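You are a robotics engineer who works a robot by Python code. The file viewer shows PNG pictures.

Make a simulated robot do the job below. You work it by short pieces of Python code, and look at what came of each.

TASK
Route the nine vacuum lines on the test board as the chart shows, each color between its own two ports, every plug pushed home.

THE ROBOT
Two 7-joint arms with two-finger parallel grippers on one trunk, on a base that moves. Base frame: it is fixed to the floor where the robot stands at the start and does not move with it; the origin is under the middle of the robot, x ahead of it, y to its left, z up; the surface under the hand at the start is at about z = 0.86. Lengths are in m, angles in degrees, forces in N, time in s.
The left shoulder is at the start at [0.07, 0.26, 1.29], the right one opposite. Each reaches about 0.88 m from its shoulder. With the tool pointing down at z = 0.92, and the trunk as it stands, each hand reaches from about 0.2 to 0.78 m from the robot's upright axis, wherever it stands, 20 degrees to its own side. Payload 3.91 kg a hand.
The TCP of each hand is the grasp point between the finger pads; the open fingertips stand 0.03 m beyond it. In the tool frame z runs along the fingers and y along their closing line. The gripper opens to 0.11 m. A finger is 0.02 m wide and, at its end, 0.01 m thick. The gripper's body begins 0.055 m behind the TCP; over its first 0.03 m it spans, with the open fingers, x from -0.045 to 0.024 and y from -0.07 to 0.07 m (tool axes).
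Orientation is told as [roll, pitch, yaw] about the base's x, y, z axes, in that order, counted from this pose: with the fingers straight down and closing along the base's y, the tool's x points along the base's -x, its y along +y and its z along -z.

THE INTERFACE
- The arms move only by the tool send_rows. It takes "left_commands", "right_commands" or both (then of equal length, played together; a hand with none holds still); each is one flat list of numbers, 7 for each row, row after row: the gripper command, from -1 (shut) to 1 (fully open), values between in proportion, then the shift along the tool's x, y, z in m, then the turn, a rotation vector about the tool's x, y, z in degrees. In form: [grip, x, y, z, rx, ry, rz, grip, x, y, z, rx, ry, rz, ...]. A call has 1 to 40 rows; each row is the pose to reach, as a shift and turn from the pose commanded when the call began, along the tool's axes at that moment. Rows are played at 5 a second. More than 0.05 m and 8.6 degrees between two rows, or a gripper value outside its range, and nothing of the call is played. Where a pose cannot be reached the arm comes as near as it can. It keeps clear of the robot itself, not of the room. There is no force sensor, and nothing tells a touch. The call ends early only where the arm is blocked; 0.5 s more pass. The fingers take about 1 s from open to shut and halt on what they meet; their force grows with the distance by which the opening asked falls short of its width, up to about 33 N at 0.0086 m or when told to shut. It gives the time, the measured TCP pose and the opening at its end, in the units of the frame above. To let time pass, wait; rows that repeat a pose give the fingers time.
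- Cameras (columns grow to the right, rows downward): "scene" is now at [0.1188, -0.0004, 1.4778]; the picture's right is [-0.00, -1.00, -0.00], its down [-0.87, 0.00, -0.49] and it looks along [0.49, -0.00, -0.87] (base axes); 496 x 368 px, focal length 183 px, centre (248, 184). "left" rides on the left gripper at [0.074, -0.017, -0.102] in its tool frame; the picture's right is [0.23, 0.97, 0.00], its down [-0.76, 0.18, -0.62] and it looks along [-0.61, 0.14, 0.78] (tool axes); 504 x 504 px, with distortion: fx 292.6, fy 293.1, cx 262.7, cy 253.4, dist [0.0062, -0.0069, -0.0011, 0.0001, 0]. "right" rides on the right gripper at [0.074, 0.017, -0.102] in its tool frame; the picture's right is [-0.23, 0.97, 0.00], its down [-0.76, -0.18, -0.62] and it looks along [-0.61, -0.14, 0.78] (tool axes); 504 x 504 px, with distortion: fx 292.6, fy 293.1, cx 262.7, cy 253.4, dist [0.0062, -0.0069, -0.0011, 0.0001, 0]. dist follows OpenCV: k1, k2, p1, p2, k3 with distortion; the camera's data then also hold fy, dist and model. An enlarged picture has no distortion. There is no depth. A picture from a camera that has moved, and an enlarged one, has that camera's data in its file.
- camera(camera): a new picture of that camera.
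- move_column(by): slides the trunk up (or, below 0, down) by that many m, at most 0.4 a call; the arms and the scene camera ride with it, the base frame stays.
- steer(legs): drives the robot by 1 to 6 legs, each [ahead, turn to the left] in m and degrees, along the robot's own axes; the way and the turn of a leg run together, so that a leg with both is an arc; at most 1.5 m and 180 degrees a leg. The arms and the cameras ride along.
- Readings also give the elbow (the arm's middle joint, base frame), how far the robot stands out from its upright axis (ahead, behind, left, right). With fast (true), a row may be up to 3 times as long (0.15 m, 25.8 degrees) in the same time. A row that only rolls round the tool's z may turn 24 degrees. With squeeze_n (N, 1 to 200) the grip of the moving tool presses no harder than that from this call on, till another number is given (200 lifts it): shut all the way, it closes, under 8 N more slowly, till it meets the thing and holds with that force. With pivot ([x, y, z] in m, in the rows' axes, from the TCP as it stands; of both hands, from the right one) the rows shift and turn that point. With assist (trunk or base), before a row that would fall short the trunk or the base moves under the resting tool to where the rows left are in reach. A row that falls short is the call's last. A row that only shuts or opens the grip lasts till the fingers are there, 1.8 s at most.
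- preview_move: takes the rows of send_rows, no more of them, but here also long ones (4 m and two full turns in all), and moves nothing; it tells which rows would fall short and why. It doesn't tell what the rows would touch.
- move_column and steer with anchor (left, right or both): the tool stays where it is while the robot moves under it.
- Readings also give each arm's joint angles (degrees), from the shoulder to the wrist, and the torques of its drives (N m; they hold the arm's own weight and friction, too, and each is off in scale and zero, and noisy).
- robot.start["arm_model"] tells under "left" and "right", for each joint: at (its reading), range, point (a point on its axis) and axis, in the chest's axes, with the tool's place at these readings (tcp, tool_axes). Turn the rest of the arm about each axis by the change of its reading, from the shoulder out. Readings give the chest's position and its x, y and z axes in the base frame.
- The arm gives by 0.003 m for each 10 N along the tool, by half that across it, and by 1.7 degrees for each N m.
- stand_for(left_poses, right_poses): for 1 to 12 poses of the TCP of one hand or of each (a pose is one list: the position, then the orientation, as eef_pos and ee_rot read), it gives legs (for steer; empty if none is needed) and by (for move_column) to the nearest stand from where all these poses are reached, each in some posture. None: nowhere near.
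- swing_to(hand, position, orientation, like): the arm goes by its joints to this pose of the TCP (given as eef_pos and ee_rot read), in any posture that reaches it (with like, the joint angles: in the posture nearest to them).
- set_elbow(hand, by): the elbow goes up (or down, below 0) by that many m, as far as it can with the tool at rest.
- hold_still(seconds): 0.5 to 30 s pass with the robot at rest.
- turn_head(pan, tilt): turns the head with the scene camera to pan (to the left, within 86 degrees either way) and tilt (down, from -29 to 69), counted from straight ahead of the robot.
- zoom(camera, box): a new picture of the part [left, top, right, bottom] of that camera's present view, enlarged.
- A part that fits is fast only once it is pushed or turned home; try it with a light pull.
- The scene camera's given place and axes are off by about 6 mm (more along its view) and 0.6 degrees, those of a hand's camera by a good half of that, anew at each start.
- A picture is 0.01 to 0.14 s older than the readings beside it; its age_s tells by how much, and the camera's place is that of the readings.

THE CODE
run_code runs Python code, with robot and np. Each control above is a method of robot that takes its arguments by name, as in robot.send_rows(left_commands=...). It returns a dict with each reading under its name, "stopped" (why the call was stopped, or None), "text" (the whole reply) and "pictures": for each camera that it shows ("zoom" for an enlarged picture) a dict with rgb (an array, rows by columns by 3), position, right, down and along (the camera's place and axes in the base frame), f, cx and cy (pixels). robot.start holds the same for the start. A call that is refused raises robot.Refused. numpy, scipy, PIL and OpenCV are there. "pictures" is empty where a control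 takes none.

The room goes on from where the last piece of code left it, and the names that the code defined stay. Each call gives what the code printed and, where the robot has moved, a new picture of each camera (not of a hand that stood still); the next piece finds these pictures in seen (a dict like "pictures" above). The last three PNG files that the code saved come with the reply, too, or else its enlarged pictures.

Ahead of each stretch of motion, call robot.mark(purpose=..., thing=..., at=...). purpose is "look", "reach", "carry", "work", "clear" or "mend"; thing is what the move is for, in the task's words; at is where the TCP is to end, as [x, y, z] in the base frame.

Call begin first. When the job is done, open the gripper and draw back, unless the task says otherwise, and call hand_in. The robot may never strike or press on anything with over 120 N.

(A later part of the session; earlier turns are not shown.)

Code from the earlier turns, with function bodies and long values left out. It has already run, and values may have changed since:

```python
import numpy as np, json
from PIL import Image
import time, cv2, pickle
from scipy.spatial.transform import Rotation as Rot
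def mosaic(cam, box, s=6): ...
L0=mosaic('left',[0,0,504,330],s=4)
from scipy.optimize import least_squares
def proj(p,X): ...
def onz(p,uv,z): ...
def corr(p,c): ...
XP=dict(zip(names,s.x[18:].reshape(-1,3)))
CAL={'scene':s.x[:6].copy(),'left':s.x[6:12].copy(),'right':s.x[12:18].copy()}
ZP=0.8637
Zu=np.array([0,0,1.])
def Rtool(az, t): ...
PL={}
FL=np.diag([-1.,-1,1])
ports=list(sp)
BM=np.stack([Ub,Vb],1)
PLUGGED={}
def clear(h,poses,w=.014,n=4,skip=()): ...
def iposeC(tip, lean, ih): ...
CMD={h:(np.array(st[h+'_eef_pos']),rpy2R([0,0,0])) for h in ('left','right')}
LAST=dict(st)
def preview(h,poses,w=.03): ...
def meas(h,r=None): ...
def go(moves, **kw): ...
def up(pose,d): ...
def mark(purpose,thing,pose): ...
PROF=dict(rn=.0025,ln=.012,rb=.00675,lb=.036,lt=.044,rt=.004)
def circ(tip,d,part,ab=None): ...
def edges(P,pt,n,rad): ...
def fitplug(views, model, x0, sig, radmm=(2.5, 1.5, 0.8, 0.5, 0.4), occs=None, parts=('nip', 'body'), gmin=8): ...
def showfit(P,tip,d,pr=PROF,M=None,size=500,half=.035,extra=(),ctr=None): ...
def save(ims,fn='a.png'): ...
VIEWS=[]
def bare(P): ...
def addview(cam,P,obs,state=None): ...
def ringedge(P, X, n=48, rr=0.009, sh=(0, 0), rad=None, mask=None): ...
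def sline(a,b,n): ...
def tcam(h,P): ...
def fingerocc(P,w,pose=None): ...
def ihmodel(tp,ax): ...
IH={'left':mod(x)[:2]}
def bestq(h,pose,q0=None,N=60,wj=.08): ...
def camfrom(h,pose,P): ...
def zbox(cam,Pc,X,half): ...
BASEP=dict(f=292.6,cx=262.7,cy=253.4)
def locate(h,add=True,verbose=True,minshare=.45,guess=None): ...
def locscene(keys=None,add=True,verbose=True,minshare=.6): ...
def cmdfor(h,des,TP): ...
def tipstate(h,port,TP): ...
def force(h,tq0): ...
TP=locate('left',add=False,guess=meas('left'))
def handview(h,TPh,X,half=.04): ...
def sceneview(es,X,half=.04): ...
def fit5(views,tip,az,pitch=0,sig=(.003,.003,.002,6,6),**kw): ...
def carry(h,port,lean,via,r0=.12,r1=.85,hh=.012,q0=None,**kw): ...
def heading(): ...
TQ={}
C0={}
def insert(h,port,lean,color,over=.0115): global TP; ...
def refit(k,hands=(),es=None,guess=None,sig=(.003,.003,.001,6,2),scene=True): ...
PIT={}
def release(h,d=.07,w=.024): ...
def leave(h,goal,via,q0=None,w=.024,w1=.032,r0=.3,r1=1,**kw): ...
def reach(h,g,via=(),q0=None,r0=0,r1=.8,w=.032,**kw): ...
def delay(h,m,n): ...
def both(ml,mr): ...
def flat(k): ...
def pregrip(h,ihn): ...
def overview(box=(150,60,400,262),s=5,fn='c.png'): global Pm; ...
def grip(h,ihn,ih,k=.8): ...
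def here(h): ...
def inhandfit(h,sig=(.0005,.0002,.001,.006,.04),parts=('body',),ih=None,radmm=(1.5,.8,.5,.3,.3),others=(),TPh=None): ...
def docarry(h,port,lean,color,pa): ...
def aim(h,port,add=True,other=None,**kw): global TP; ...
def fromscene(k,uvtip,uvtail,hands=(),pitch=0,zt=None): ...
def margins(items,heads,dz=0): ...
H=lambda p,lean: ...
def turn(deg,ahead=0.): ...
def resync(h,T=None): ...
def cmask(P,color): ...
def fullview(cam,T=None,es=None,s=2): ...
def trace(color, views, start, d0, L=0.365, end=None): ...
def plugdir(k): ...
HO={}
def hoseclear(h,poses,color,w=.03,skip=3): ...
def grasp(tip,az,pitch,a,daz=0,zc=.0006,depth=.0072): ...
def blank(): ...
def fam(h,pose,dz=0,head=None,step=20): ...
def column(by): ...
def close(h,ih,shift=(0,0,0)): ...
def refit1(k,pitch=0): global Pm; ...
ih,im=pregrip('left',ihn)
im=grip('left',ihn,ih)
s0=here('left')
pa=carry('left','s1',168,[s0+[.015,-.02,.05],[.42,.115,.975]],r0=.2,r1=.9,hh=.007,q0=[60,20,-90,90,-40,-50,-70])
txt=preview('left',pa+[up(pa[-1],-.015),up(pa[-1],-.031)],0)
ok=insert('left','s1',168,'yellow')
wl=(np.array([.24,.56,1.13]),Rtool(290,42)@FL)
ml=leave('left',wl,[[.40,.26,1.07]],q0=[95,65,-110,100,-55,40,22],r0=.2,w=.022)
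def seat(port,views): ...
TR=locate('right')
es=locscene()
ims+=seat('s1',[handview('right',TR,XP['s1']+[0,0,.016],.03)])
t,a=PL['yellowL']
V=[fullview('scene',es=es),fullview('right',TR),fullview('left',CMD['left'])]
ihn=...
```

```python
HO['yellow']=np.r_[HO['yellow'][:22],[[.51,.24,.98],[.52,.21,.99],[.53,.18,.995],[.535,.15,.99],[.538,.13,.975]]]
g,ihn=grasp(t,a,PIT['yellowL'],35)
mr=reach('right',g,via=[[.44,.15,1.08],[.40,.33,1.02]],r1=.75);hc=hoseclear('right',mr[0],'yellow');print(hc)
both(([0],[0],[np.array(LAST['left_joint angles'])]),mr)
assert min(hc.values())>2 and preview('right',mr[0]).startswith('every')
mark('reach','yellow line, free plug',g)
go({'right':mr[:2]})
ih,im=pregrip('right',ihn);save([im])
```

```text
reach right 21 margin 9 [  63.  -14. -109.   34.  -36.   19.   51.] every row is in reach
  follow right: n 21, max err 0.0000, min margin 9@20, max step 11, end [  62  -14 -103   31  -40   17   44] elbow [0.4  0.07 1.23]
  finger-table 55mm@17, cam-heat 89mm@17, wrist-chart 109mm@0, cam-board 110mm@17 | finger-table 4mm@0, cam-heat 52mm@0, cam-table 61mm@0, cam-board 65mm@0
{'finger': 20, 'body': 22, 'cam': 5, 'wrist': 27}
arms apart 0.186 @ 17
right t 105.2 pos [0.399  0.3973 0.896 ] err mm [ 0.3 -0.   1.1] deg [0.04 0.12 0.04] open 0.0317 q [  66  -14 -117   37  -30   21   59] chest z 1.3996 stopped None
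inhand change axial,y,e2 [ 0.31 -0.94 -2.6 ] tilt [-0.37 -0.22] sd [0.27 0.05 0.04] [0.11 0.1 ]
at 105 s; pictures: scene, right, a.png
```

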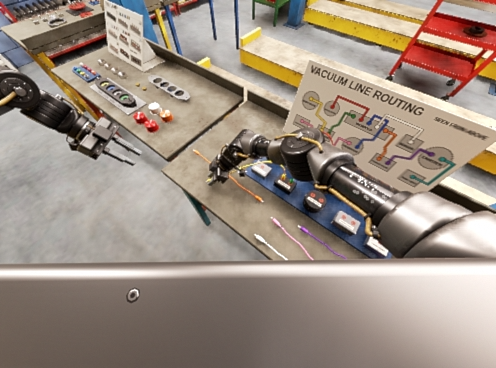

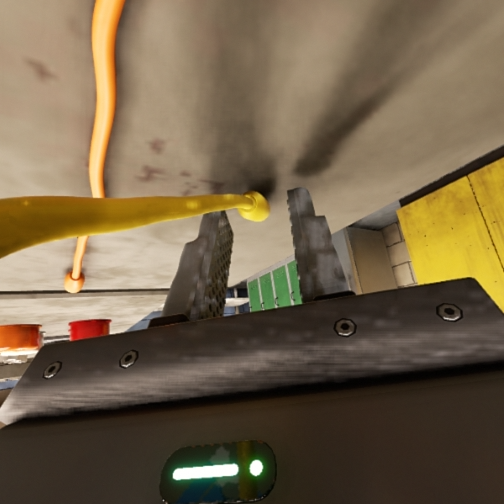

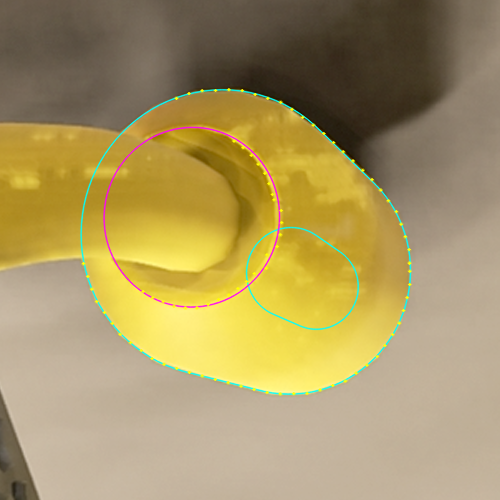

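```python
im=grip('right',ihn,ih,.85);save([im]);CMD['right']=up(CMD['right'],.0014)
s0=here('right')
for lean in (160,175):
    pa=carry('right','egr',lean,[s0+[.012,-.008,.055],[.48,.335,.99],[.59,.25,1.0]],r0=.1,r1=.9,hh=.007,q0=[60,0,-95,70,-60,-50,-10])
    print(preview('right',pa+[up(pa[-1],-.015),up(pa[-1],-.031)],0))
```

```text
shift mm [ 0.9  0.  -2.2]
right t 105.9 pos [0.3996 0.3974 0.8935] err mm [-0.1  0.1  0.8] deg [-0.01  0.19  0.1 ] open 0.0122 q [  65  -14 -117   36  -30   22   58] chest z 1.3996 stopped None
inhand change axial,y,e2 [0.08 0.08 0.57] tilt [0.43 0.53] sd [0.21 0.06 0.03] [0.24 0.11]
carry 17 margin 21 [ 57.  -2. -56.  44. -59. -80. -30.] every row is in reach
  follow right: n 17, max err 0.0000, min margin 10@14, max step 12, end [  75  -11 -115   33  -72  -26   11] elbow [0.44 0.07 1.29]
 hand finger-egr 22mm@14, finger-table 57mm@0, finger-reg 64mm@14, finger-board 73mm@14
 plug [5, 24, 52, 76, 93, 105, 102, 89, 80, 75, 72, 64, 52, 45, 32, 13, 6]
 home finger-egr 3mm@0, finger-board 54mm@0, finger-reg 57mm@0, finger-table 63mm@0
every row is in reach
carry 18 margin 29 [ 50.   6. -53.  62. -49. -82. -54.] every row is in reach
  follow right: n 18, max err 0.0000, min margin 10@0, max step 11, end [  77   -1 -111   55  -67  -35    4] elbow [0.49 0.02 1.3 ]
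 hand finger-egr 22mm@15, finger-table 56mm@0, finger-reg 62mm@15, finger-board 73mm@15
 plug [5, 24, 51, 75, 92, 104, 104, 95, 85, 78, 74, 72, 62, 51, 45, 32, 12, 6]
 home finger-egr 3mm@0, finger-board 54mm@0, finger-reg 55mm@0, finger-table 63mm@0
every row is in reach
at 106 s; pictures: scene, right, a.png
```

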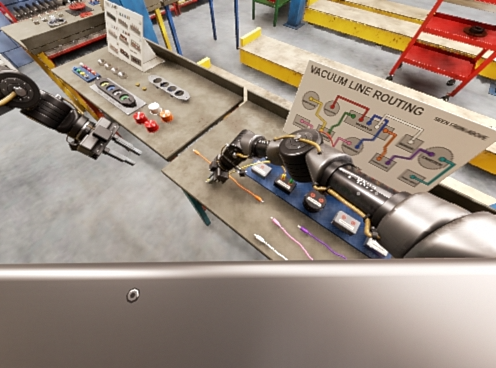

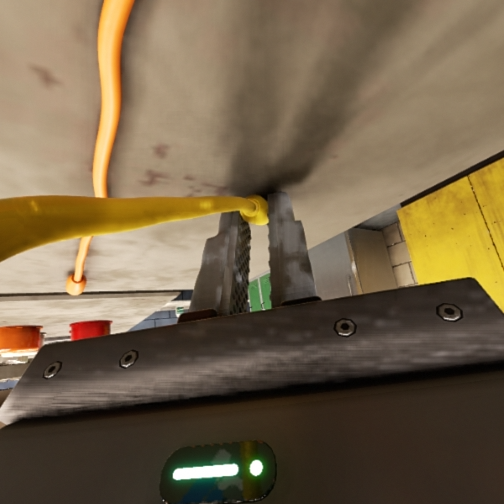

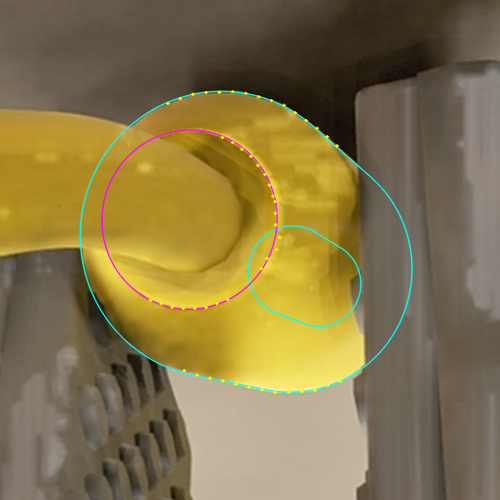

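```python
pa=carry('right','egr',170,[s0+[.012,-.008,.055],[.48,.335,.99],[.59,.25,1.0]],r0=.1,r1=.9,hh=.007,q0=[60,0,-95,70,-60,-50,-10])
assert preview('right',pa+[up(pa[-1],-.015),up(pa[-1],-.031)],0).startswith('every')
docarry('right','egr',170,'yellow',pa);aim('right','egr',other='left')
```

```text
carry 18 margin 27 [ 53.   4. -54.  56. -54. -82. -44.] every row is in reach
  follow right: n 18, max err 0.0000, min margin 10@0, max step 11, end [  77   -4 -113   49  -69  -32    8] elbow [0.48 0.04 1.3 ]
 hand finger-egr 22mm@15, finger-table 55mm@0, finger-reg 62mm@15, finger-board 73mm@15
 plug [4, 23, 50, 74, 91, 103, 104, 94, 84, 78, 74, 72, 61, 51, 45, 31, 12, 6]
 home finger-egr 3mm@0, finger-board 54mm@0, finger-reg 56mm@0, finger-table 63mm@0
right t 109.8 pos [0.6435 0.2174 0.9726] err mm [ 0.6 -1.  -0.1] deg [-0.15 -0.2  -0.07] open 0.0121 q [  81   -7 -126   51  -66  -22   16] chest z 1.3976 stopped None
locate right true-cmd mm [-0.55 -0.39  0.14] deg [-0.04  0.03 -0.05] ports {'reg': (np.float64(0.68), np.float64(0.99), 0.1)}
inhand change axial,y,e2 [0.01 0.13 0.43] tilt [-0.06 -0.4 ] sd [0.15 0.09 0.14] [0.33 0.97]
tip-port mm [-0.84 -0.49  7.13] axis tilt deg [ 0.37 -0.05]
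no ports seen
at 110 s; pictures: scene, right, a.png
```

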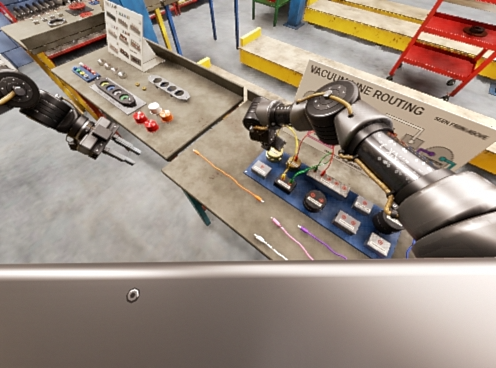

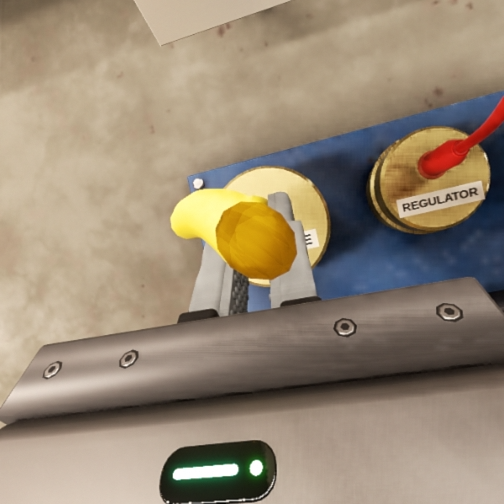

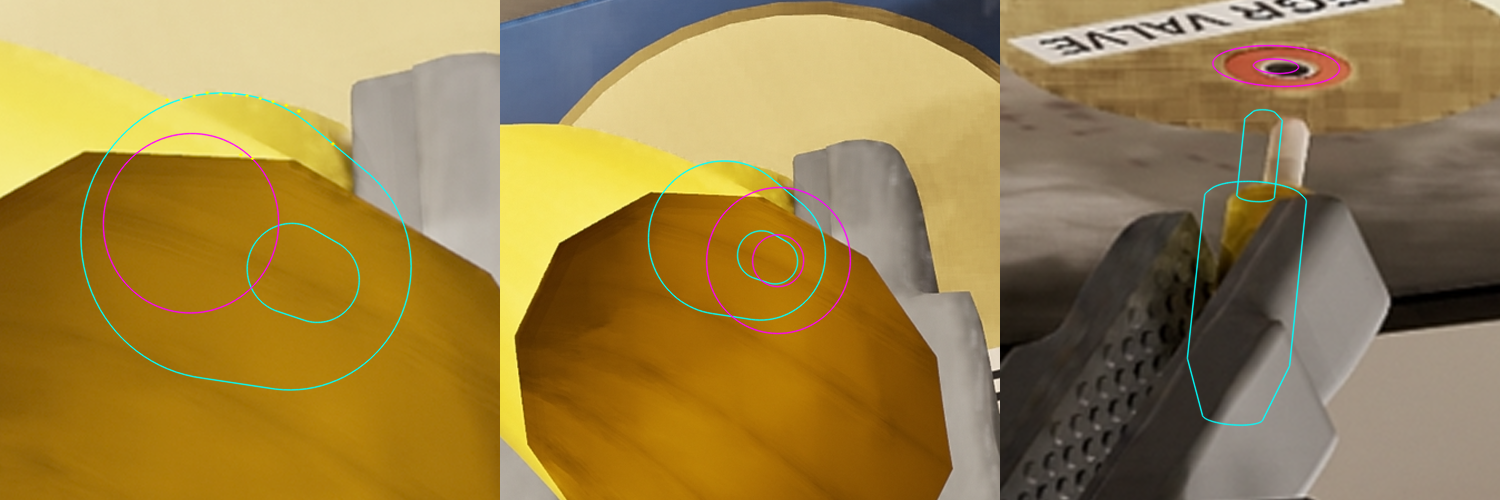

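```python
def circfit(P,c,r,z,arc=(0,360),rad=2.,n=120,fixr=False):
    x=np.r_[c[:2],r];t=np.radians(np.linspace(*arc,n))
    for rm in (rad,.8,.4):
        X=np.c_[x[0]+x[2]*np.cos(t),x[1]+x[2]*np.sin(t),np.full(n,z)];pt=proj(P,X);N=proj(P,X+.001*np.c_[np.cos(t),np.sin(t),0*t])-pt;ppm=np.linalg.norm(N,axis=1).mean();N/=np.linalg.norm(N,axis=1)[:,None]
        d,gq=edges(P,pt,N,max(2,rm*ppm));E=np.array([onz(P,e,z)[:2] for e in pt+d[:,None]*N]);ok=gq>6
        s=least_squares(lambda x:np.r_[(np.linalg.norm(E[ok]-x[:2],axis=1)-x[2])*1e3,(x[2]-r)*(1e5 if fixr else 1)],x,loss='cauchy',f_scale=.15,x_scale=.001);x=s.x
    return x,(np.abs(s.fun)<.25).mean(),E[ok]
L0c=corr(corr(L0,VIEWS[1]['e']),CAL['left'])
ce,sh,E=circfit(L0c,onz(L0c,(1298,966),XP['egr'][2]),.0355,XP['egr'][2],arc=(100,260),rad=2.5);print('egr disc near arc',ce.round(4),sh,((ce[:2]-XP['egr'][:2])@BM).round(4))
vr=corr(camfrom('right',TP,mosaic('right',[170,110,504,290],s=4)),CAL['right'])
imr=vr['rgb'].copy();imL=L0c['rgb'].copy()
for P,im in ((vr,imr),(L0c,imL)):
    cv2.polylines(im,[(proj(P,circ(np.r_[ce[:2],XP['egr'][2]],Zu,[(0,ce[2])]))*16).astype(np.int32)],True,(255,0,255),1,cv2.LINE_AA,4)
    cv2.polylines(im,[(proj(P,circ(XP['reg'],Zu,[(0,.00845)]))*16).astype(np.int32)],True,(255,0,255),1,cv2.LINE_AA,4)
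Image.fromarray(imr).save('a.png');Image.fromarray(cv2.resize(imL[820:1050,1170:1420],None,fx=3,fy=3,interpolation=cv2.INTER_CUBIC)).save('b.png')
vl=handview('left',CMD['left'],XP['egr']+[0,0,.03],.12);Image.fromarray(cv2.resize(vl['rgb'][::-1,::-1],None,fx=1.6,fy=1.6)).save('c.png')
```

```text
egr disc near arc [0.6534 0.2162 0.036 ] 0.9915966386554622 [ 0.0001 -0.0081]
at 110 s; pictures: a.png, b.png, c.png
```

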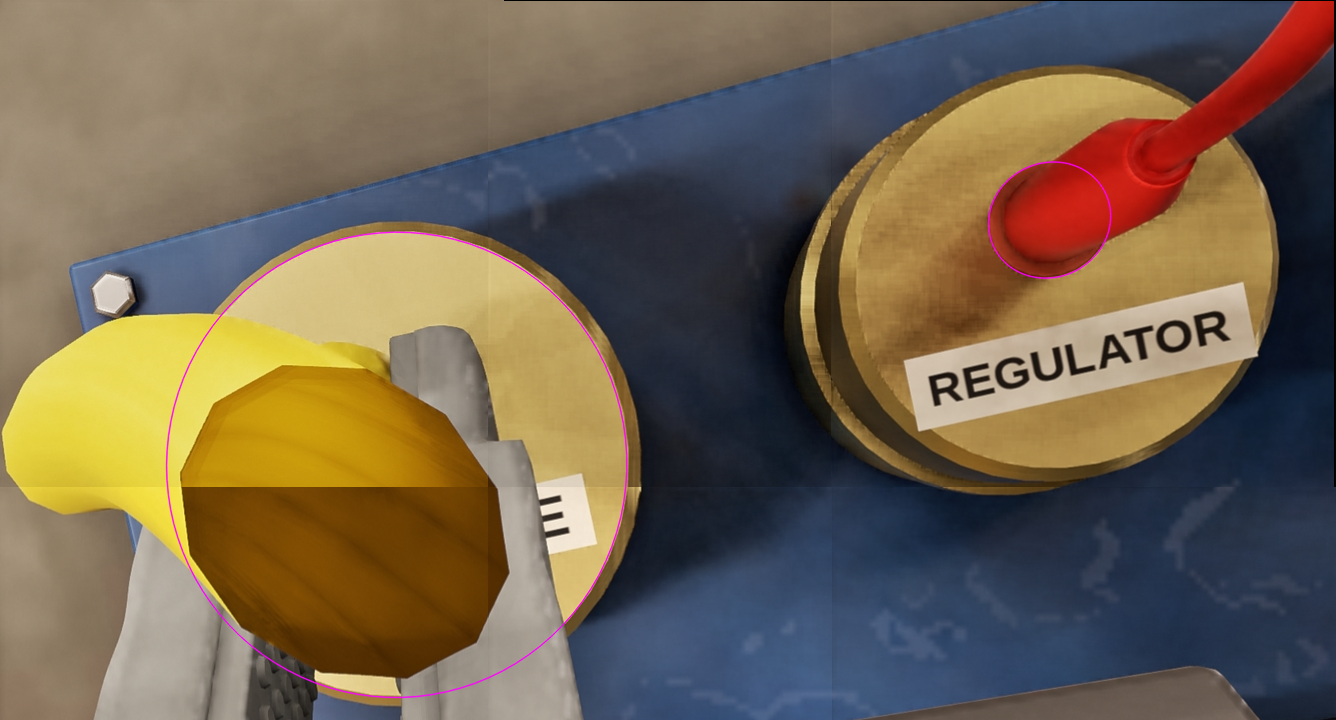

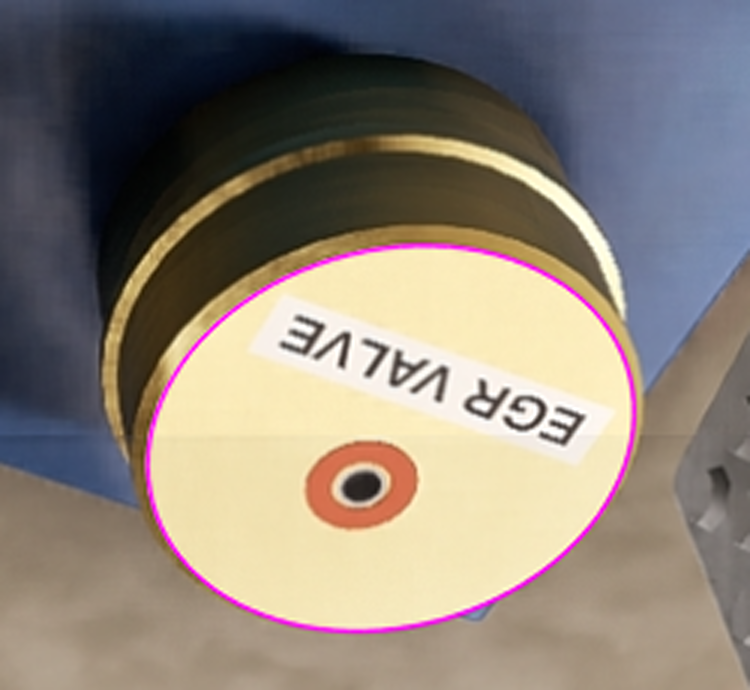

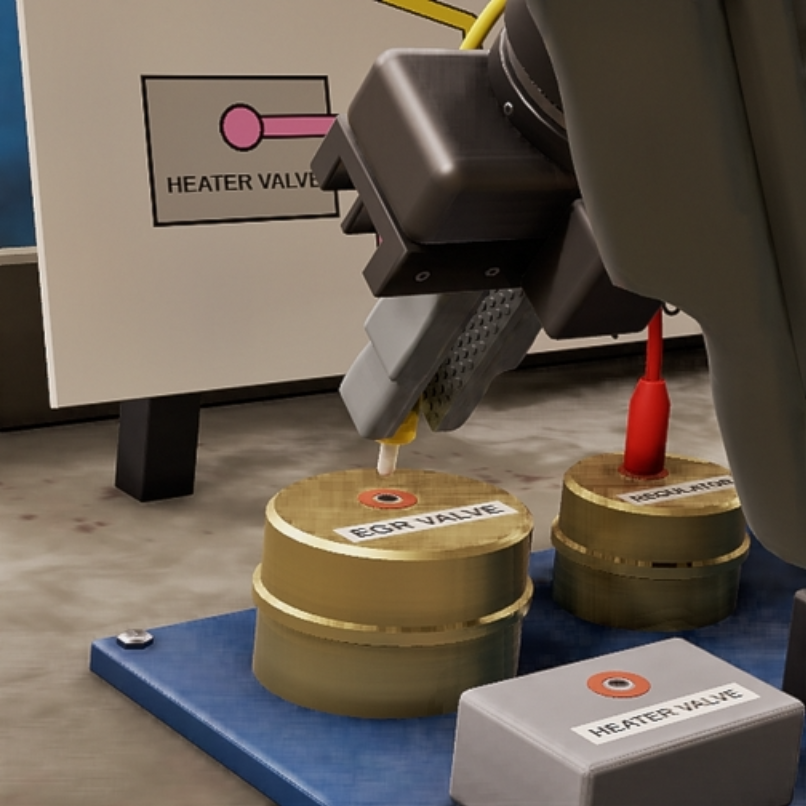

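```python
import inspect
def locate(h,add=True,verbose=True,minshare=.45,guess=None,dmax=.45):
    pose=CMD[h] if guess is None else guess
    Pc=corr(camfrom(h,pose,BASEP),CAL[h]);obs={};raw=None;F=1755.
    for k in ports:
        X=XP[k];dep=(X-Pc['position'])@Pc['along']
        if dep<.03 or dep>dmax: continue
        u=proj(Pc,X)
        if not(8<u[0]<496 and 8<u[1]<290+u[0]*.12): continue
        z=zbox(h,Pc,X,.016);raw=z;zc=corr(camfrom(h,pose,z),CAL[h])
        uv,sc,sh=ringedge(zc,X,n=72,rad=2.5)
        if uv is not None and sh>=minshare and abs(sc-1)<.04: obs[k]=((uv-[z['cx'],z['cy']])*F/z['f'],.5/sh**2*(2 if k in PLUGGED else 1),sc,sh)
    if not obs: print('no ports seen');return pose
    P0=camfrom(h,pose,dict(f=F,cx=0,cy=0))
    def tp(e):
        R=Rot.from_rotvec(e[3:]).as_matrix();return pose[0]+e[:3],R@pose[1]
    def rs(e):
        P=corr(camfrom(h,tp(e),P0),CAL[h])
        return np.concatenate([(proj(P,XP[k])-o[0])/np.hypot(o[1],.00007*F/((XP[k]-P['position'])@P['along'])) for k,o in obs.items()]+[np.array([(o[2]*((XP[k]-P['position'])@P['along'])/((XP[k]-Pc['position'])@Pc['along'])-1.001)/(.004/o[3]**2) for k,o in obs.items()])]+[e/([.0012]*3+[.003]*3)])
    s=least_squares(rs,np.zeros(6),x_scale=.001,loss='soft_l1',f_scale=2);e=s.x
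    if verbose: print('locate',h,'true-cmd mm',((tp(e)[0]-CMD[h][0])*1000).round(2),'deg',np.degrees(e[3:]).round(2),' '.join('%s(%.2f,%.1f)'%(k,o[3],np.abs(s.fun[2*i:2*i+2]).max()) for i,(k,o) in enumerate(obs.items())))
    if add and len(obs)>=3:
        addview(h,dict(bare(raw),f=F,cx=0,cy=0),{k:(o[0],o[1]*1.2) for k,o in obs.items()})
    return tp(e)
TL=locate('left',add=False,dmax=.75);TP=locate('right',add=False)
vl=handview('left',TL,XP['egr']+[0,0,.015],.03)
def fingerlines(T,w): return [np.array([T[0]+T[1]@np.array(v) for v in ((.0097,s*(w/2+.0009),.0303),(-.0097,s*(w/2+.0009),.0303),(-.0097,s*(w/2+.0009),-.02),(.0097,s*(w/2+.0009),-.02))]) for s in (1,-1)]
ih=IH['right']
save([showfit(vl,TP[0]+TP[1]@ih[0],TP[1]@ih[1],size=900,half=.024,ctr=XP['egr']+[0,0,.018],extra=[circ(XP['egr'],Zu,[(0,.00845)]),circ(XP['egr'],Zu,[(0,.003)])]+fingerlines(TP,.0121))])
es=locscene(add=False,verbose=False);v=sceneview(es,XP['egr']+[-.05,-.03,.08],.17);Image.fromarray(cv2.resize(v['rgb'],None,fx=2,fy=2,interpolation=cv2.INTER_CUBIC)).save('b.png')
```

```text
locate left true-cmd mm [-0.41 -0.35 -0.05] deg [-0.06  0.06 -0.08] egr(1.00,0.3) reg(0.71,0.4) heat(1.00,0.1) s1(0.69,0.4) s2(0.69,0.4)
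locate right true-cmd mm [-0.64 -0.16  0.69] deg [-0.03  0.01 -0.02] reg(0.68,0.1)
at 110 s; pictures: a.png, b.png
```

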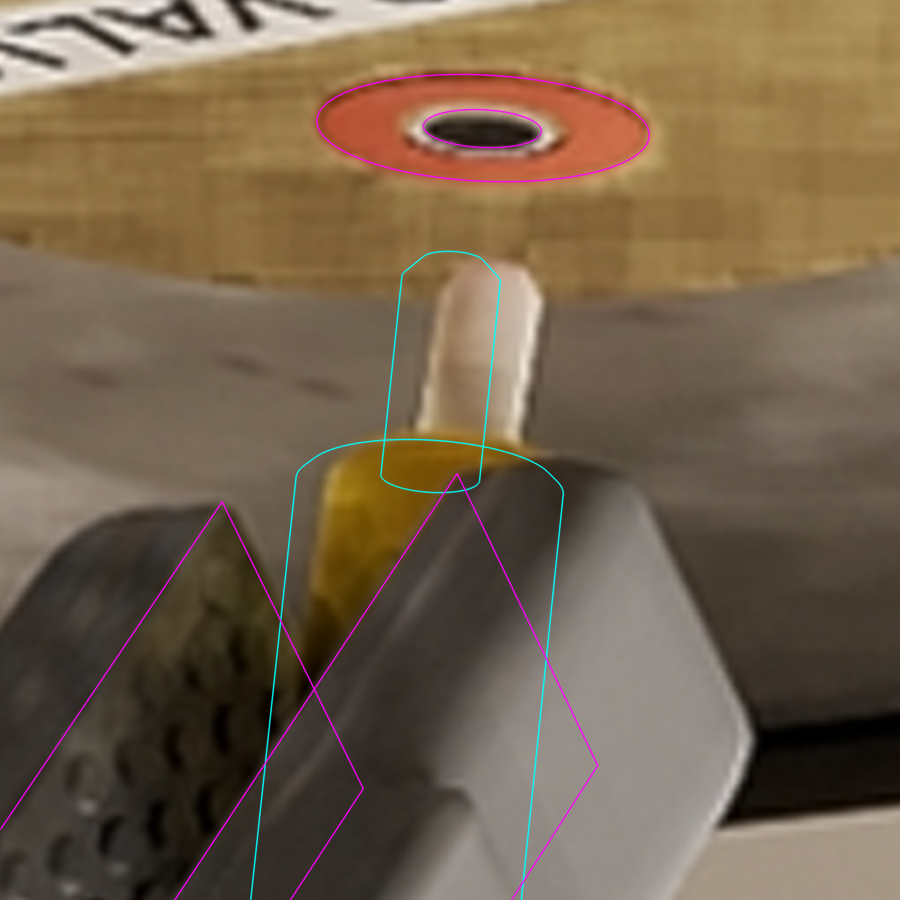

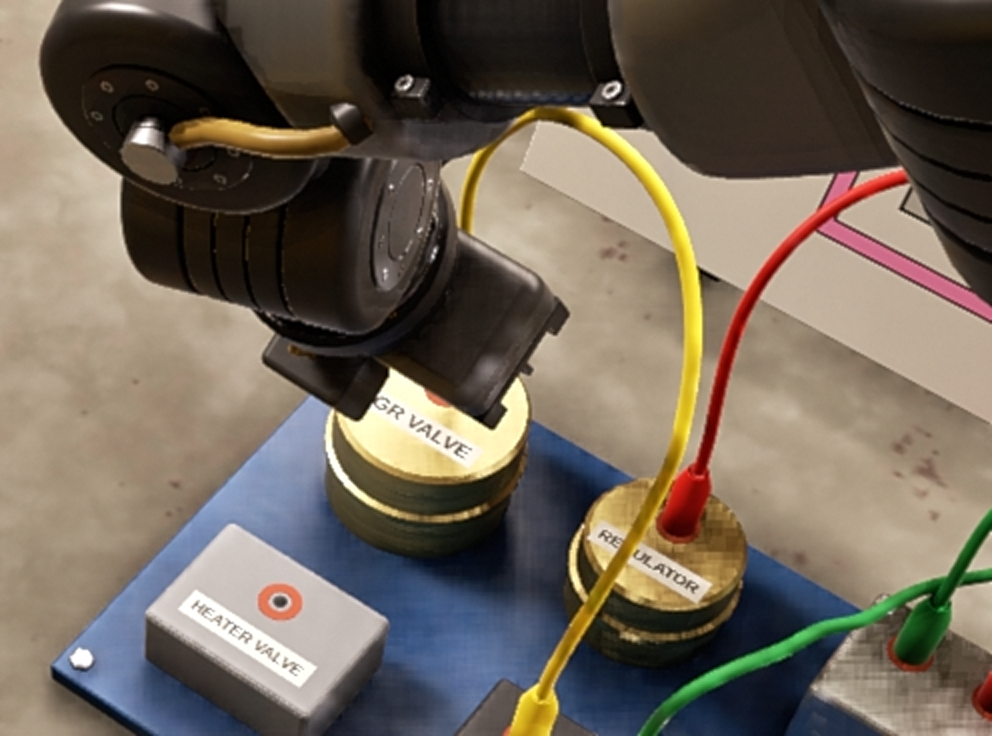

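```python
def intool(P,T):
    R=T[1].T;return dict(P,position=R@(P['position']-T[0]),right=R@P['right'],down=R@P['down'],along=R@P['along'])
vt=intool(vl,TP);vt.pop('lab',None)
zr=tcam('right',zbox('right',tcam('right',BASEP),ih[0]-.025*ih[1],.02))
pr=proj(zr,ih[0]-.036*ih[1]);ppm=zr['f']/((ih[0]-.036*ih[1]-zr['position'])@zr['along'])/1000
occr=[np.array([[-50,pr[1]-4.6*ppm],[600,pr[1]-2.0*ppm],[600,600],[-50,600]]),np.array([[-50,-50],[pr[0]-2.5*ppm,-50],[pr[0]-2.5*ppm,600],[-50,600]])]+fingerocc(zr,.0121)
mod=ihmodel(*ih)
best=None
for t0_ in (-.06,-.03,.03,.06):
    m2=lambda x:mod(x+np.array([0,0,0,0,t0_]))
    x,sd,M=fitplug([vt,zr],m2,np.zeros(5),[.0006,.00015,.001,.005,.05],occs=[fingerocc(vt,.0121),occr],radmm=(1.2,.8,.6,.5,.5))
    x=x+[0,0,0,0,t0_];print((x[:3]*1000).round(2),np.degrees(x[3:]).round(1),(sd*1000).round(2),[len(m[5]) for m in M])
    if best is None or sd[4]<best[1][4]: best=(x,sd,M)
x,sd,M=best;ihb=mod(x)[:2]
save([showfit(vt,*ihb,M=M,size=700,half=.024),showfit(zr,*ihb,M=M,size=700,half=.015,ctr=ihb[0]-.027*ihb[1])])
print(((TP[0]+TP[1]@ihb[0]-XP['egr'])*1000).round(2),np.degrees((TP[1]@ihb[1])[:2]).round(1))
```

```text
[ 0.5  -0.23 -0.95] [-0.3 -5.5] [0.13 0.08 0.04 4.04 3.84] [39, 21, 25]
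[ 0.5  -0.23 -0.95] [-0.3 -5.5] [0.13 0.08 0.04 4.03 3.77] [39, 21, 25]
[ 0.49 -0.24 -0.95] [-0.3 -5.5] [0.13 0.08 0.04 4.02 3.67] [39, 21, 25]
[-0.35  0.05  0.37] [-0.   2.4] [ 0.45  0.11  0.35  4.92 42.2 ] [0, 4, 22]
[ 2.62 -0.53  7.33] [ 5.8 -0.8]
at 110 s; pictures: a.png
```

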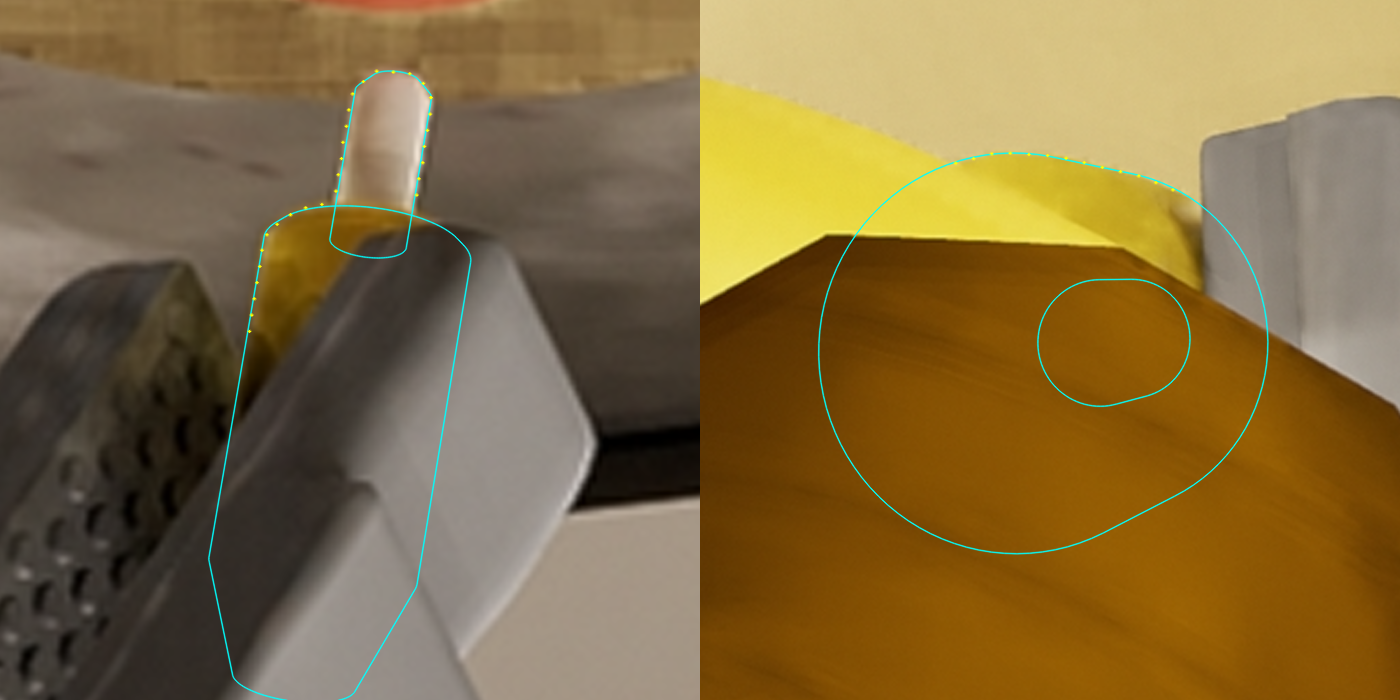

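```python
IH['right']=ihb
print(clear('right',[iposeC(XP['egr']-[0,0,.0122],170,ihb)],.0121))
tgt=cmdfor('right',iposeC(XP['egr']+[0,0,.004],170,ihb),TP)
mark('carry','yellow line plug to EGR valve',tgt)
go({'right':(sline(CMD['right'],tgt,3),0.)})
def aim2(h,port,oh,To,occ_own=None,tilts=(0,)):
    global TP
    TP=locate(h,add=False);ih=IH[h];TQ[h]=np.array(LAST[h+'_joint torques'])
    v=sceneview(To,XP[port]+[0,0,.015],.03) if oh=='scene' else handview(oh,To,XP[port]+[0,0,.015],.03)
    vt=intool(v,TP);zr=tcam(h,zbox(h,tcam(h,BASEP),ih[0]-.025*ih[1],.02));mod=ihmodel(*ih);w=LAST[h+'_opening']
    x,sd,M=fitplug([vt,zr],mod,np.zeros(5),[.0006,.00015,.001,.005,.05],occs=[fingerocc(vt,w),(occ_own or [])+fingerocc(zr,w)],radmm=(1.5,.8,.6,.5,.5))
    print('change',(x[:3]*1000).round(2),np.degrees(x[3:]).round(1),(sd*1000).round(2),[len(m[5]) for m in M]);IH[h]=ih=mod(x)[:2];tipstate(h,port,TP)
    R=TP[1].T;ex=[(circ(XP[port],Zu,[(0,r)])-TP[0])@R.T for r in (.00845,.003)]
    save([showfit(vt,*ih,M=M,size=600,half=.028,extra=ex,ctr=ih[0]-.01*ih[1]),showfit(zr,*ih,M=M,size=600,half=.015,ctr=ih[0]-.027*ih[1])])
aim2('right','egr','left',TL,occr[:2])
```

```text
finger-egr 5mm@0, finger-board 56mm@0, finger-reg 57mm@0, finger-table 65mm@0
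right t 110.9 pos [0.6457 0.2176 0.9717] err mm [ 0.7 -0.6  0.3] deg [ 0.21 -0.13 -0.07] open 0.0121 q [  81   -5 -124   51  -64  -16   12] chest z 1.3976 stopped None
locate right true-cmd mm [-1.08  0.43  0.43] deg [-0.01  0.02 -0.04] reg(0.68,0.2)
change [-0.84 -0.16 -0.05] [-0.1 -0.2] [0.16 0.08 0.04 4.06 3.37] [38, 20, 26]
tip-port mm [-0.25  0.8   4.58] axis tilt deg [0.26 0.12]
at 111 s; pictures: scene, right, a.png
```

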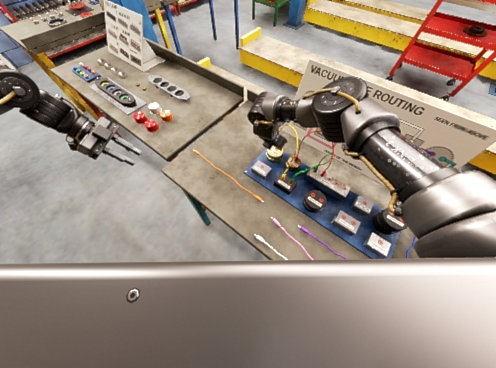

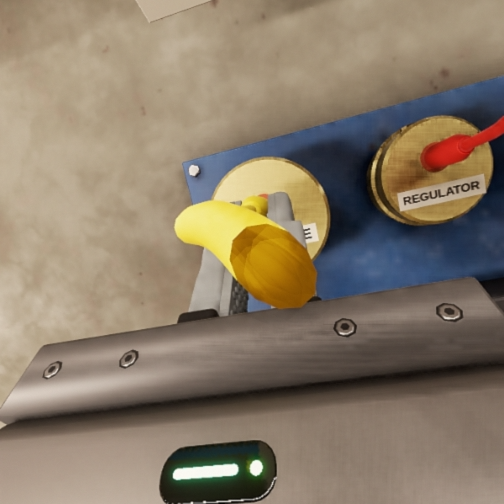

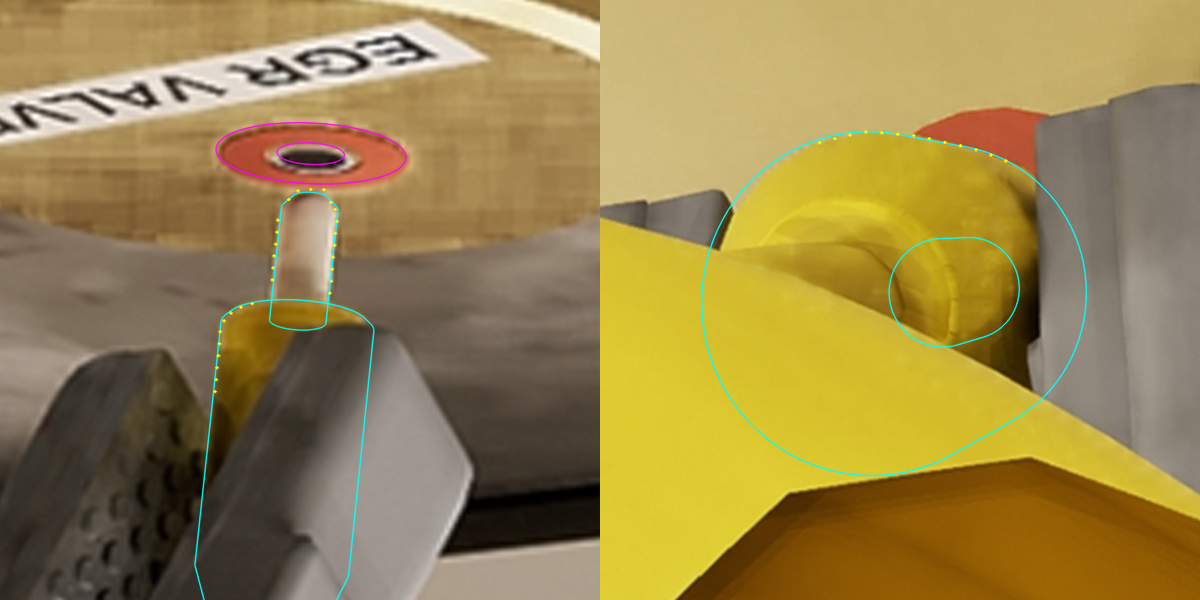

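```python
print(insert('right','egr',170,'yellow'))
vl=handview('left',TL,XP['egr']+[0,0,.015],.03);ih=IH['right']
save([showfit(vl,XP['egr']-[0,0,.0121],-Zu,size=800,half=.024,ctr=XP['egr']+[0,0,.012],extra=[circ(XP['egr'],Zu,[(0,.00845)])]+fingerlines(TP,.0121))])
```

```text
right t 112.6 pos [0.6451 0.2182 0.9563] err mm [-0.4  0.8 13.1] deg [-0.05 -1.03  0.02] open 0.0121 q [  79   -6 -125   46  -62  -16   10] chest z 1.3987 stopped None
tip-port mm [  0.59   0.48 -10.84] axis tilt deg [ 1.03 -0.04]
force [-1.5 -1.2 17.3]
right t 113.4 pos [0.6462 0.2175 0.9567] err mm [ 0.7  0.1 -0.7] deg [-0.01  0.18  0.22] open 0.0121 q [  79   -5 -124   47  -62  -16   10] chest z 1.3976 stopped None
locate right true-cmd mm [-0.65  0.72 -0.85] deg [ 0.02  0.02 -0.04] reg(0.68,0.2)
inhand change axial,y,e2 [0.09 0.41 0.15] tilt [-0.19  0.58] sd [0.14 0.04 0.02] [0.18 0.11]
tip-port mm [ -0.18   0.11 -10.93] axis tilt deg [-0.72  0.29]
force [-0.4 -0.9 -1.6]
False
at 113 s; pictures: scene, right, a.png
```

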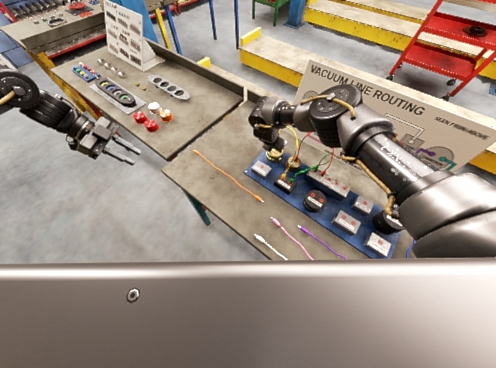

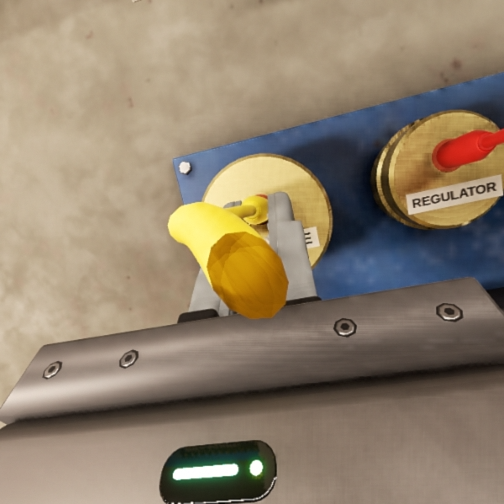

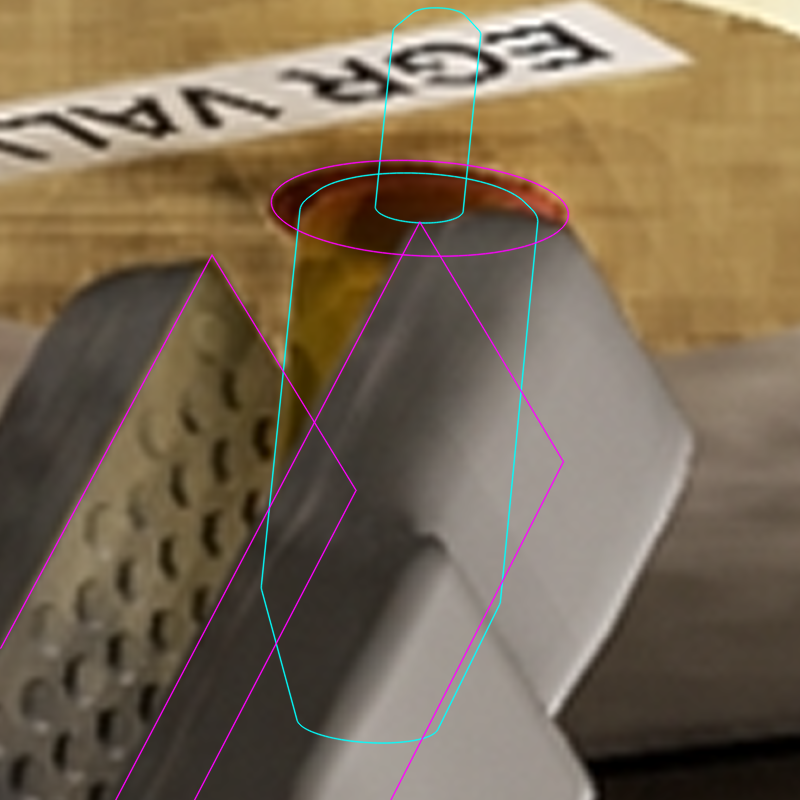

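```python
h='right';c0=C0[h];z_before=TP[0][2]
mark('work','push yellow plug home in EGR valve',up(c0,-.0122))
go({h:([up(c0,d) for d in (-.016,-.023,-.029)],0.)})
T2=locate(h,add=False,guess=meas(h),minshare=.4);tipstate(h,'egr',T2);print('force',force(h,TQ[h]).round(1))
mark('work','light pull on yellow plug in EGR valve',up(c0,-.0122))
go({h:([up(c0,d) for d in (-.019,-.012,-.0075)],0.)})
TP=locate(h,add=False,guess=meas(h),minshare=.4);tipstate(h,'egr',TP);print('force',force(h,TQ[h]).round(1),'dz mm',(TP[0][2]-z_before)*1000)
vl2=handview('left',TL,XP['egr']+[0,0,.015],.03)
save([showfit(v,XP['egr']-[0,0,.0121],-Zu,size=600,half=.02,ctr=XP['egr']+[0,0,.008]) for v in (vl,vl2)])
```

```text
right t 114.3 pos [0.6442 0.2169 0.9547] err mm [-1.3 -0.5 16.8] deg [-0.05 -1.54 -0.03] open 0.0121 q [  78   -6 -125   45  -62  -17    9] chest z 1.3989 stopped None
locate right true-cmd mm [-1.83  0.4  17.02] deg [ 0.    0.01 -0.02] reg(0.68,0.1)
tip-port mm [  0.05  -0.31 -12.03] axis tilt deg [1.01 0.25]
force [-3.4 -3.9 27.1]
right t 115.2 pos [0.647  0.2163 0.9561] err mm [ 1.5 -1.1 -3.3] deg [0.02 0.38 0.32] open 0.0121 q [  79   -5 -124   48  -62  -16    9] chest z 1.3978 stopped None
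locate right true-cmd mm [-0.55  0.28 -3.31] deg [ 0.02  0.02 -0.06] reg(0.68,0.3)
tip-port mm [ -0.25  -0.27 -11.44] axis tilt deg [-0.92  0.33]
force [-1.5  0.1 -4.4] dz mm -0.45168975012277457
at 115 s; pictures: scene, a.png
```

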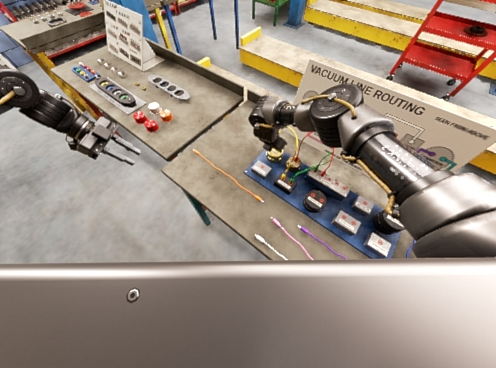

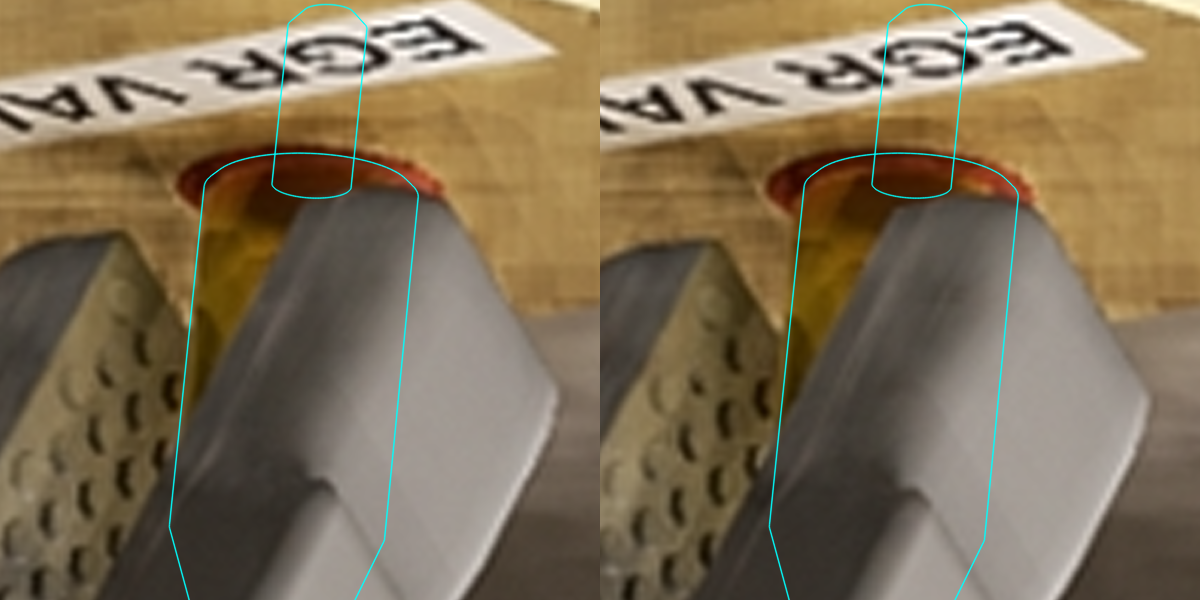

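```python
PLUGGED['egr']='yellow';C0['right']=up(c0,.0012)
for a_ in (35,45):
    g,ihn=grasp(*flat('tealN'),a_);print(a_,clear('right',[g],.032));fam('right',g)
ihs=grasp(*flat('tealN'),42)[1]
for lean in (200,230): print('tank',lean);fam('right',iposeC(XP['tank'],lean,ihs),step=30)
blank()
```

```text
35 finger-table 1mm@0, cam-table 57mm@0, body-table 62mm@0, body-board 75mm@0
   14 [ 60  37 133  76  69  17  12] elbow [ 0.31 -0.5   1.23]
   8 [ -6  75 -38  74 -76  12 -66] elbow [ 0.08 -0.62  1.28]
   1 [ 70  44 146  81  48  27   0] elbow [ 0.31 -0.53  1.28]
   16 [  9  78 -61  77 -68  17 -62] elbow [ 0.1  -0.62  1.3 ]
   26 [ 34  80 -95  79 -58  22 -57] elbow [ 0.12 -0.63  1.32]
   32 [  50   80 -115   80  -52   25  -54] elbow [ 0.14 -0.62  1.33]
   11 [  64   78 -136   82  -45   27  -50] elbow [ 0.15 -0.62  1.33]
45 finger-table 1mm@0, cam-table 33mm@0, body-table 51mm@0, body-board 67mm@0
   9 [ 55  40 137  61  75  30  24] elbow [ 0.29 -0.52  1.22]
   3 [ 26  70 -78  58 -81  25 -75] elbow [ 0.15 -0.6   1.26]
   13 [ 38  71 -99  62 -71  33 -68] elbow [ 0.16 -0.61  1.28]
   24 [  52   71 -123   67  -59   39  -61] elbow [ 0.18 -0.61  1.29]
   4 [  63   69 -143   70  -46   43  -52] elbow [ 0.2  -0.6   1.31]
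tank 200
   22 [ -32   -1   60  122  -62  -28 -147] elbow [-0.12 -0.28  1.07]
   17 [ -49   15   37  123  -31  -25 -142] elbow [-0.19 -0.37  1.14]
   5 [ -61   39   12  123    6  -24 -135] elbow [-0.17 -0.5   1.23]
   5 [  17   75 -122  121   79  -30 -124] elbow [ 0.09 -0.62  1.28]
   14 [  -8   77  -91  122   70  -29 -125] elbow [ 0.06 -0.62  1.28]
   10 [ -56   67  -25  123   46  -26 -129] elbow [-0.05 -0.6   1.29]
   22 [ 148  104  120  122   62  -28 -126] elbow [ 0.02 -0.62  1.29]
   22 [ -33   75  -60  122   62  -28 -126] elbow [ 0.02 -0.62  1.29]
tank 230
   19 [ -43   24   48  110  -62   -4 -153] elbow [-0.14 -0.43  1.14]
   2 [ 125  145 -145  112  -39    0 -147] elbow [-0.16 -0.49  1.2 ]
   8 [ -58   39   31  112  -31    2 -145] elbow [-0.15 -0.51  1.23]
   3 [  44   85 -144  111   55   -3 -121] elbow [ 0.09 -0.63  1.34]
   33 [  17   86 -114  111   51   -2 -122] elbow [ 0.08 -0.63  1.34]
   33 [ -12   87  -82  111   48   -1 -123] elbow [ 0.06 -0.63  1.35]
   24 [ 144   94  123  111   46   -1 -123] elbow [ 0.06 -0.63  1.35]
   21 [ -45   85  -46  111   44    0 -124] elbow [ 0.05 -0.63  1.35]
at 115 s; pictures: a.png
```

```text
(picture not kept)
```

```python
gF=grasp(np.array([.755,-.515,ZP-.004]),-30,-15,28)[0]
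for hd in (18,10,0):
    print('== heading',hd);print('tealN');fam('right',grasp(*flat('tealN'),38)[0],head=hd,step=25)
    print('tank 215');fam('right',iposeC(XP['tank'],215,grasp(*flat('tealN'),38)[1]),head=hd,step=35)
    print('tealF');fam('right',gF,head=hd,step=50)
blank()
```

```text
== heading 18
tealN
   16 [ 68  25 131  70  66  28  19] elbow [ 0.37 -0.44  1.25]
   6 [ 50  64 -97  65 -78  19 -66] elbow [ 0.22 -0.58  1.27]
   21 [  66   62 -126   71  -63   29  -57] elbow [ 0.25 -0.58  1.3 ]
tank 215
   11 [ -23   11   49  113  -73  -22 -153] elbow [-0.05 -0.35  1.05]
   27 [ -39   32   24  116  -37  -15 -144] elbow [-0.1  -0.47  1.13]
   28 [ -36   72  -29  116   21  -13 -129] elbow [ 0.02 -0.61  1.27]
   14 [ 156  104  133  116   29  -14 -127] elbow [ 0.05 -0.62  1.29]
   28 [  -7   78  -68  116   35  -14 -125] elbow [ 0.07 -0.62  1.29]
   29 [  33   78 -117  115   47  -16 -122] elbow [ 0.12 -0.62  1.3 ]
tealF
   51 [ 23  30  25  53 -13 -59  29] elbow [ 0.22 -0.46  1.11]
   41 [ 33  18  46  52  20 -57 -22] elbow [ 0.28 -0.4   1.11]
   45 [ 28  48 -17  47 -38 -40  83] elbow [ 0.22 -0.53  1.18]
   40 [ 62  17 106  47  38 -21 -99] elbow [ 0.38 -0.4   1.23]
   46 [ 52  57 -83  48 -35 -16 126] elbow [ 0.26 -0.56  1.26]
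   8 [  74   52 -139   52  -20   -3  159] elbow [ 0.31 -0.54  1.3 ]
== heading 10
tealN
   1 [  59   51 -104   57  -83   20  -69] elbow [ 0.29 -0.53  1.26]
   16 [ 70  18 130  64  68  31  26] elbow [ 0.4  -0.4   1.26]
   17 [  70   50 -129   64  -67   32  -59] elbow [ 0.31 -0.53  1.29]
tank 215
   17 [ -18   17   34  112  -67  -24 -151] elbow [-0.01 -0.39  1.05]
   30 [ -28   43    5  114  -28  -17 -140] elbow [-0.03 -0.52  1.14]
   4 [ 164  112  143  115    7  -15 -129] elbow [ 0.05 -0.6   1.24]
   29 [ -10   70  -46  115   11  -16 -128] elbow [ 0.07 -0.61  1.25]
   30 [  16   74  -81  114   23  -16 -124] elbow [ 0.11 -0.61  1.27]
   30 [  44   73 -117  114   34  -18 -121] elbow [ 0.16 -0.61  1.29]
tealF
   42 [ 35  22  19  44   0 -56  13] elbow [ 0.29 -0.41  1.13]
   35 [ 46  12  48  38  30 -45 -38] elbow [ 0.35 -0.36  1.16]
   36 [ 38  36 -14  38 -29 -46  63] elbow [ 0.29 -0.47  1.17]
   34 [  66   14  112   36   35   -8 -101] elbow [ 0.4  -0.38  1.24]
   35 [  66   41 -112   37  -32   -4  137] elbow [ 0.34 -0.49  1.26]
== heading 0
tealN
   14 [ 71  12 132  51  70  40  36] elbow [ 0.41 -0.36  1.26]
   12 [  71   32 -135   50  -71   40  -65] elbow [ 0.38 -0.44  1.27]
tank 215
   20 [  -8   21   18  108  -64  -28 -150] elbow [ 0.05 -0.4   1.05]
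   34 [  -8   48  -18  110  -28  -19 -137] elbow [ 0.07 -0.53  1.14]
   33 [  10   62  -54  111   -5  -17 -128] elbow [ 0.12 -0.58  1.21]
   4 [  62  -19  136  109  -49 -111   73] elbow [ 0.38 -0.15  1.21]
   33 [  51   64 -113  111   20  -18 -118] elbow [ 0.21 -0.59  1.27]
tealF
at 115 s; pictures: a.png
```

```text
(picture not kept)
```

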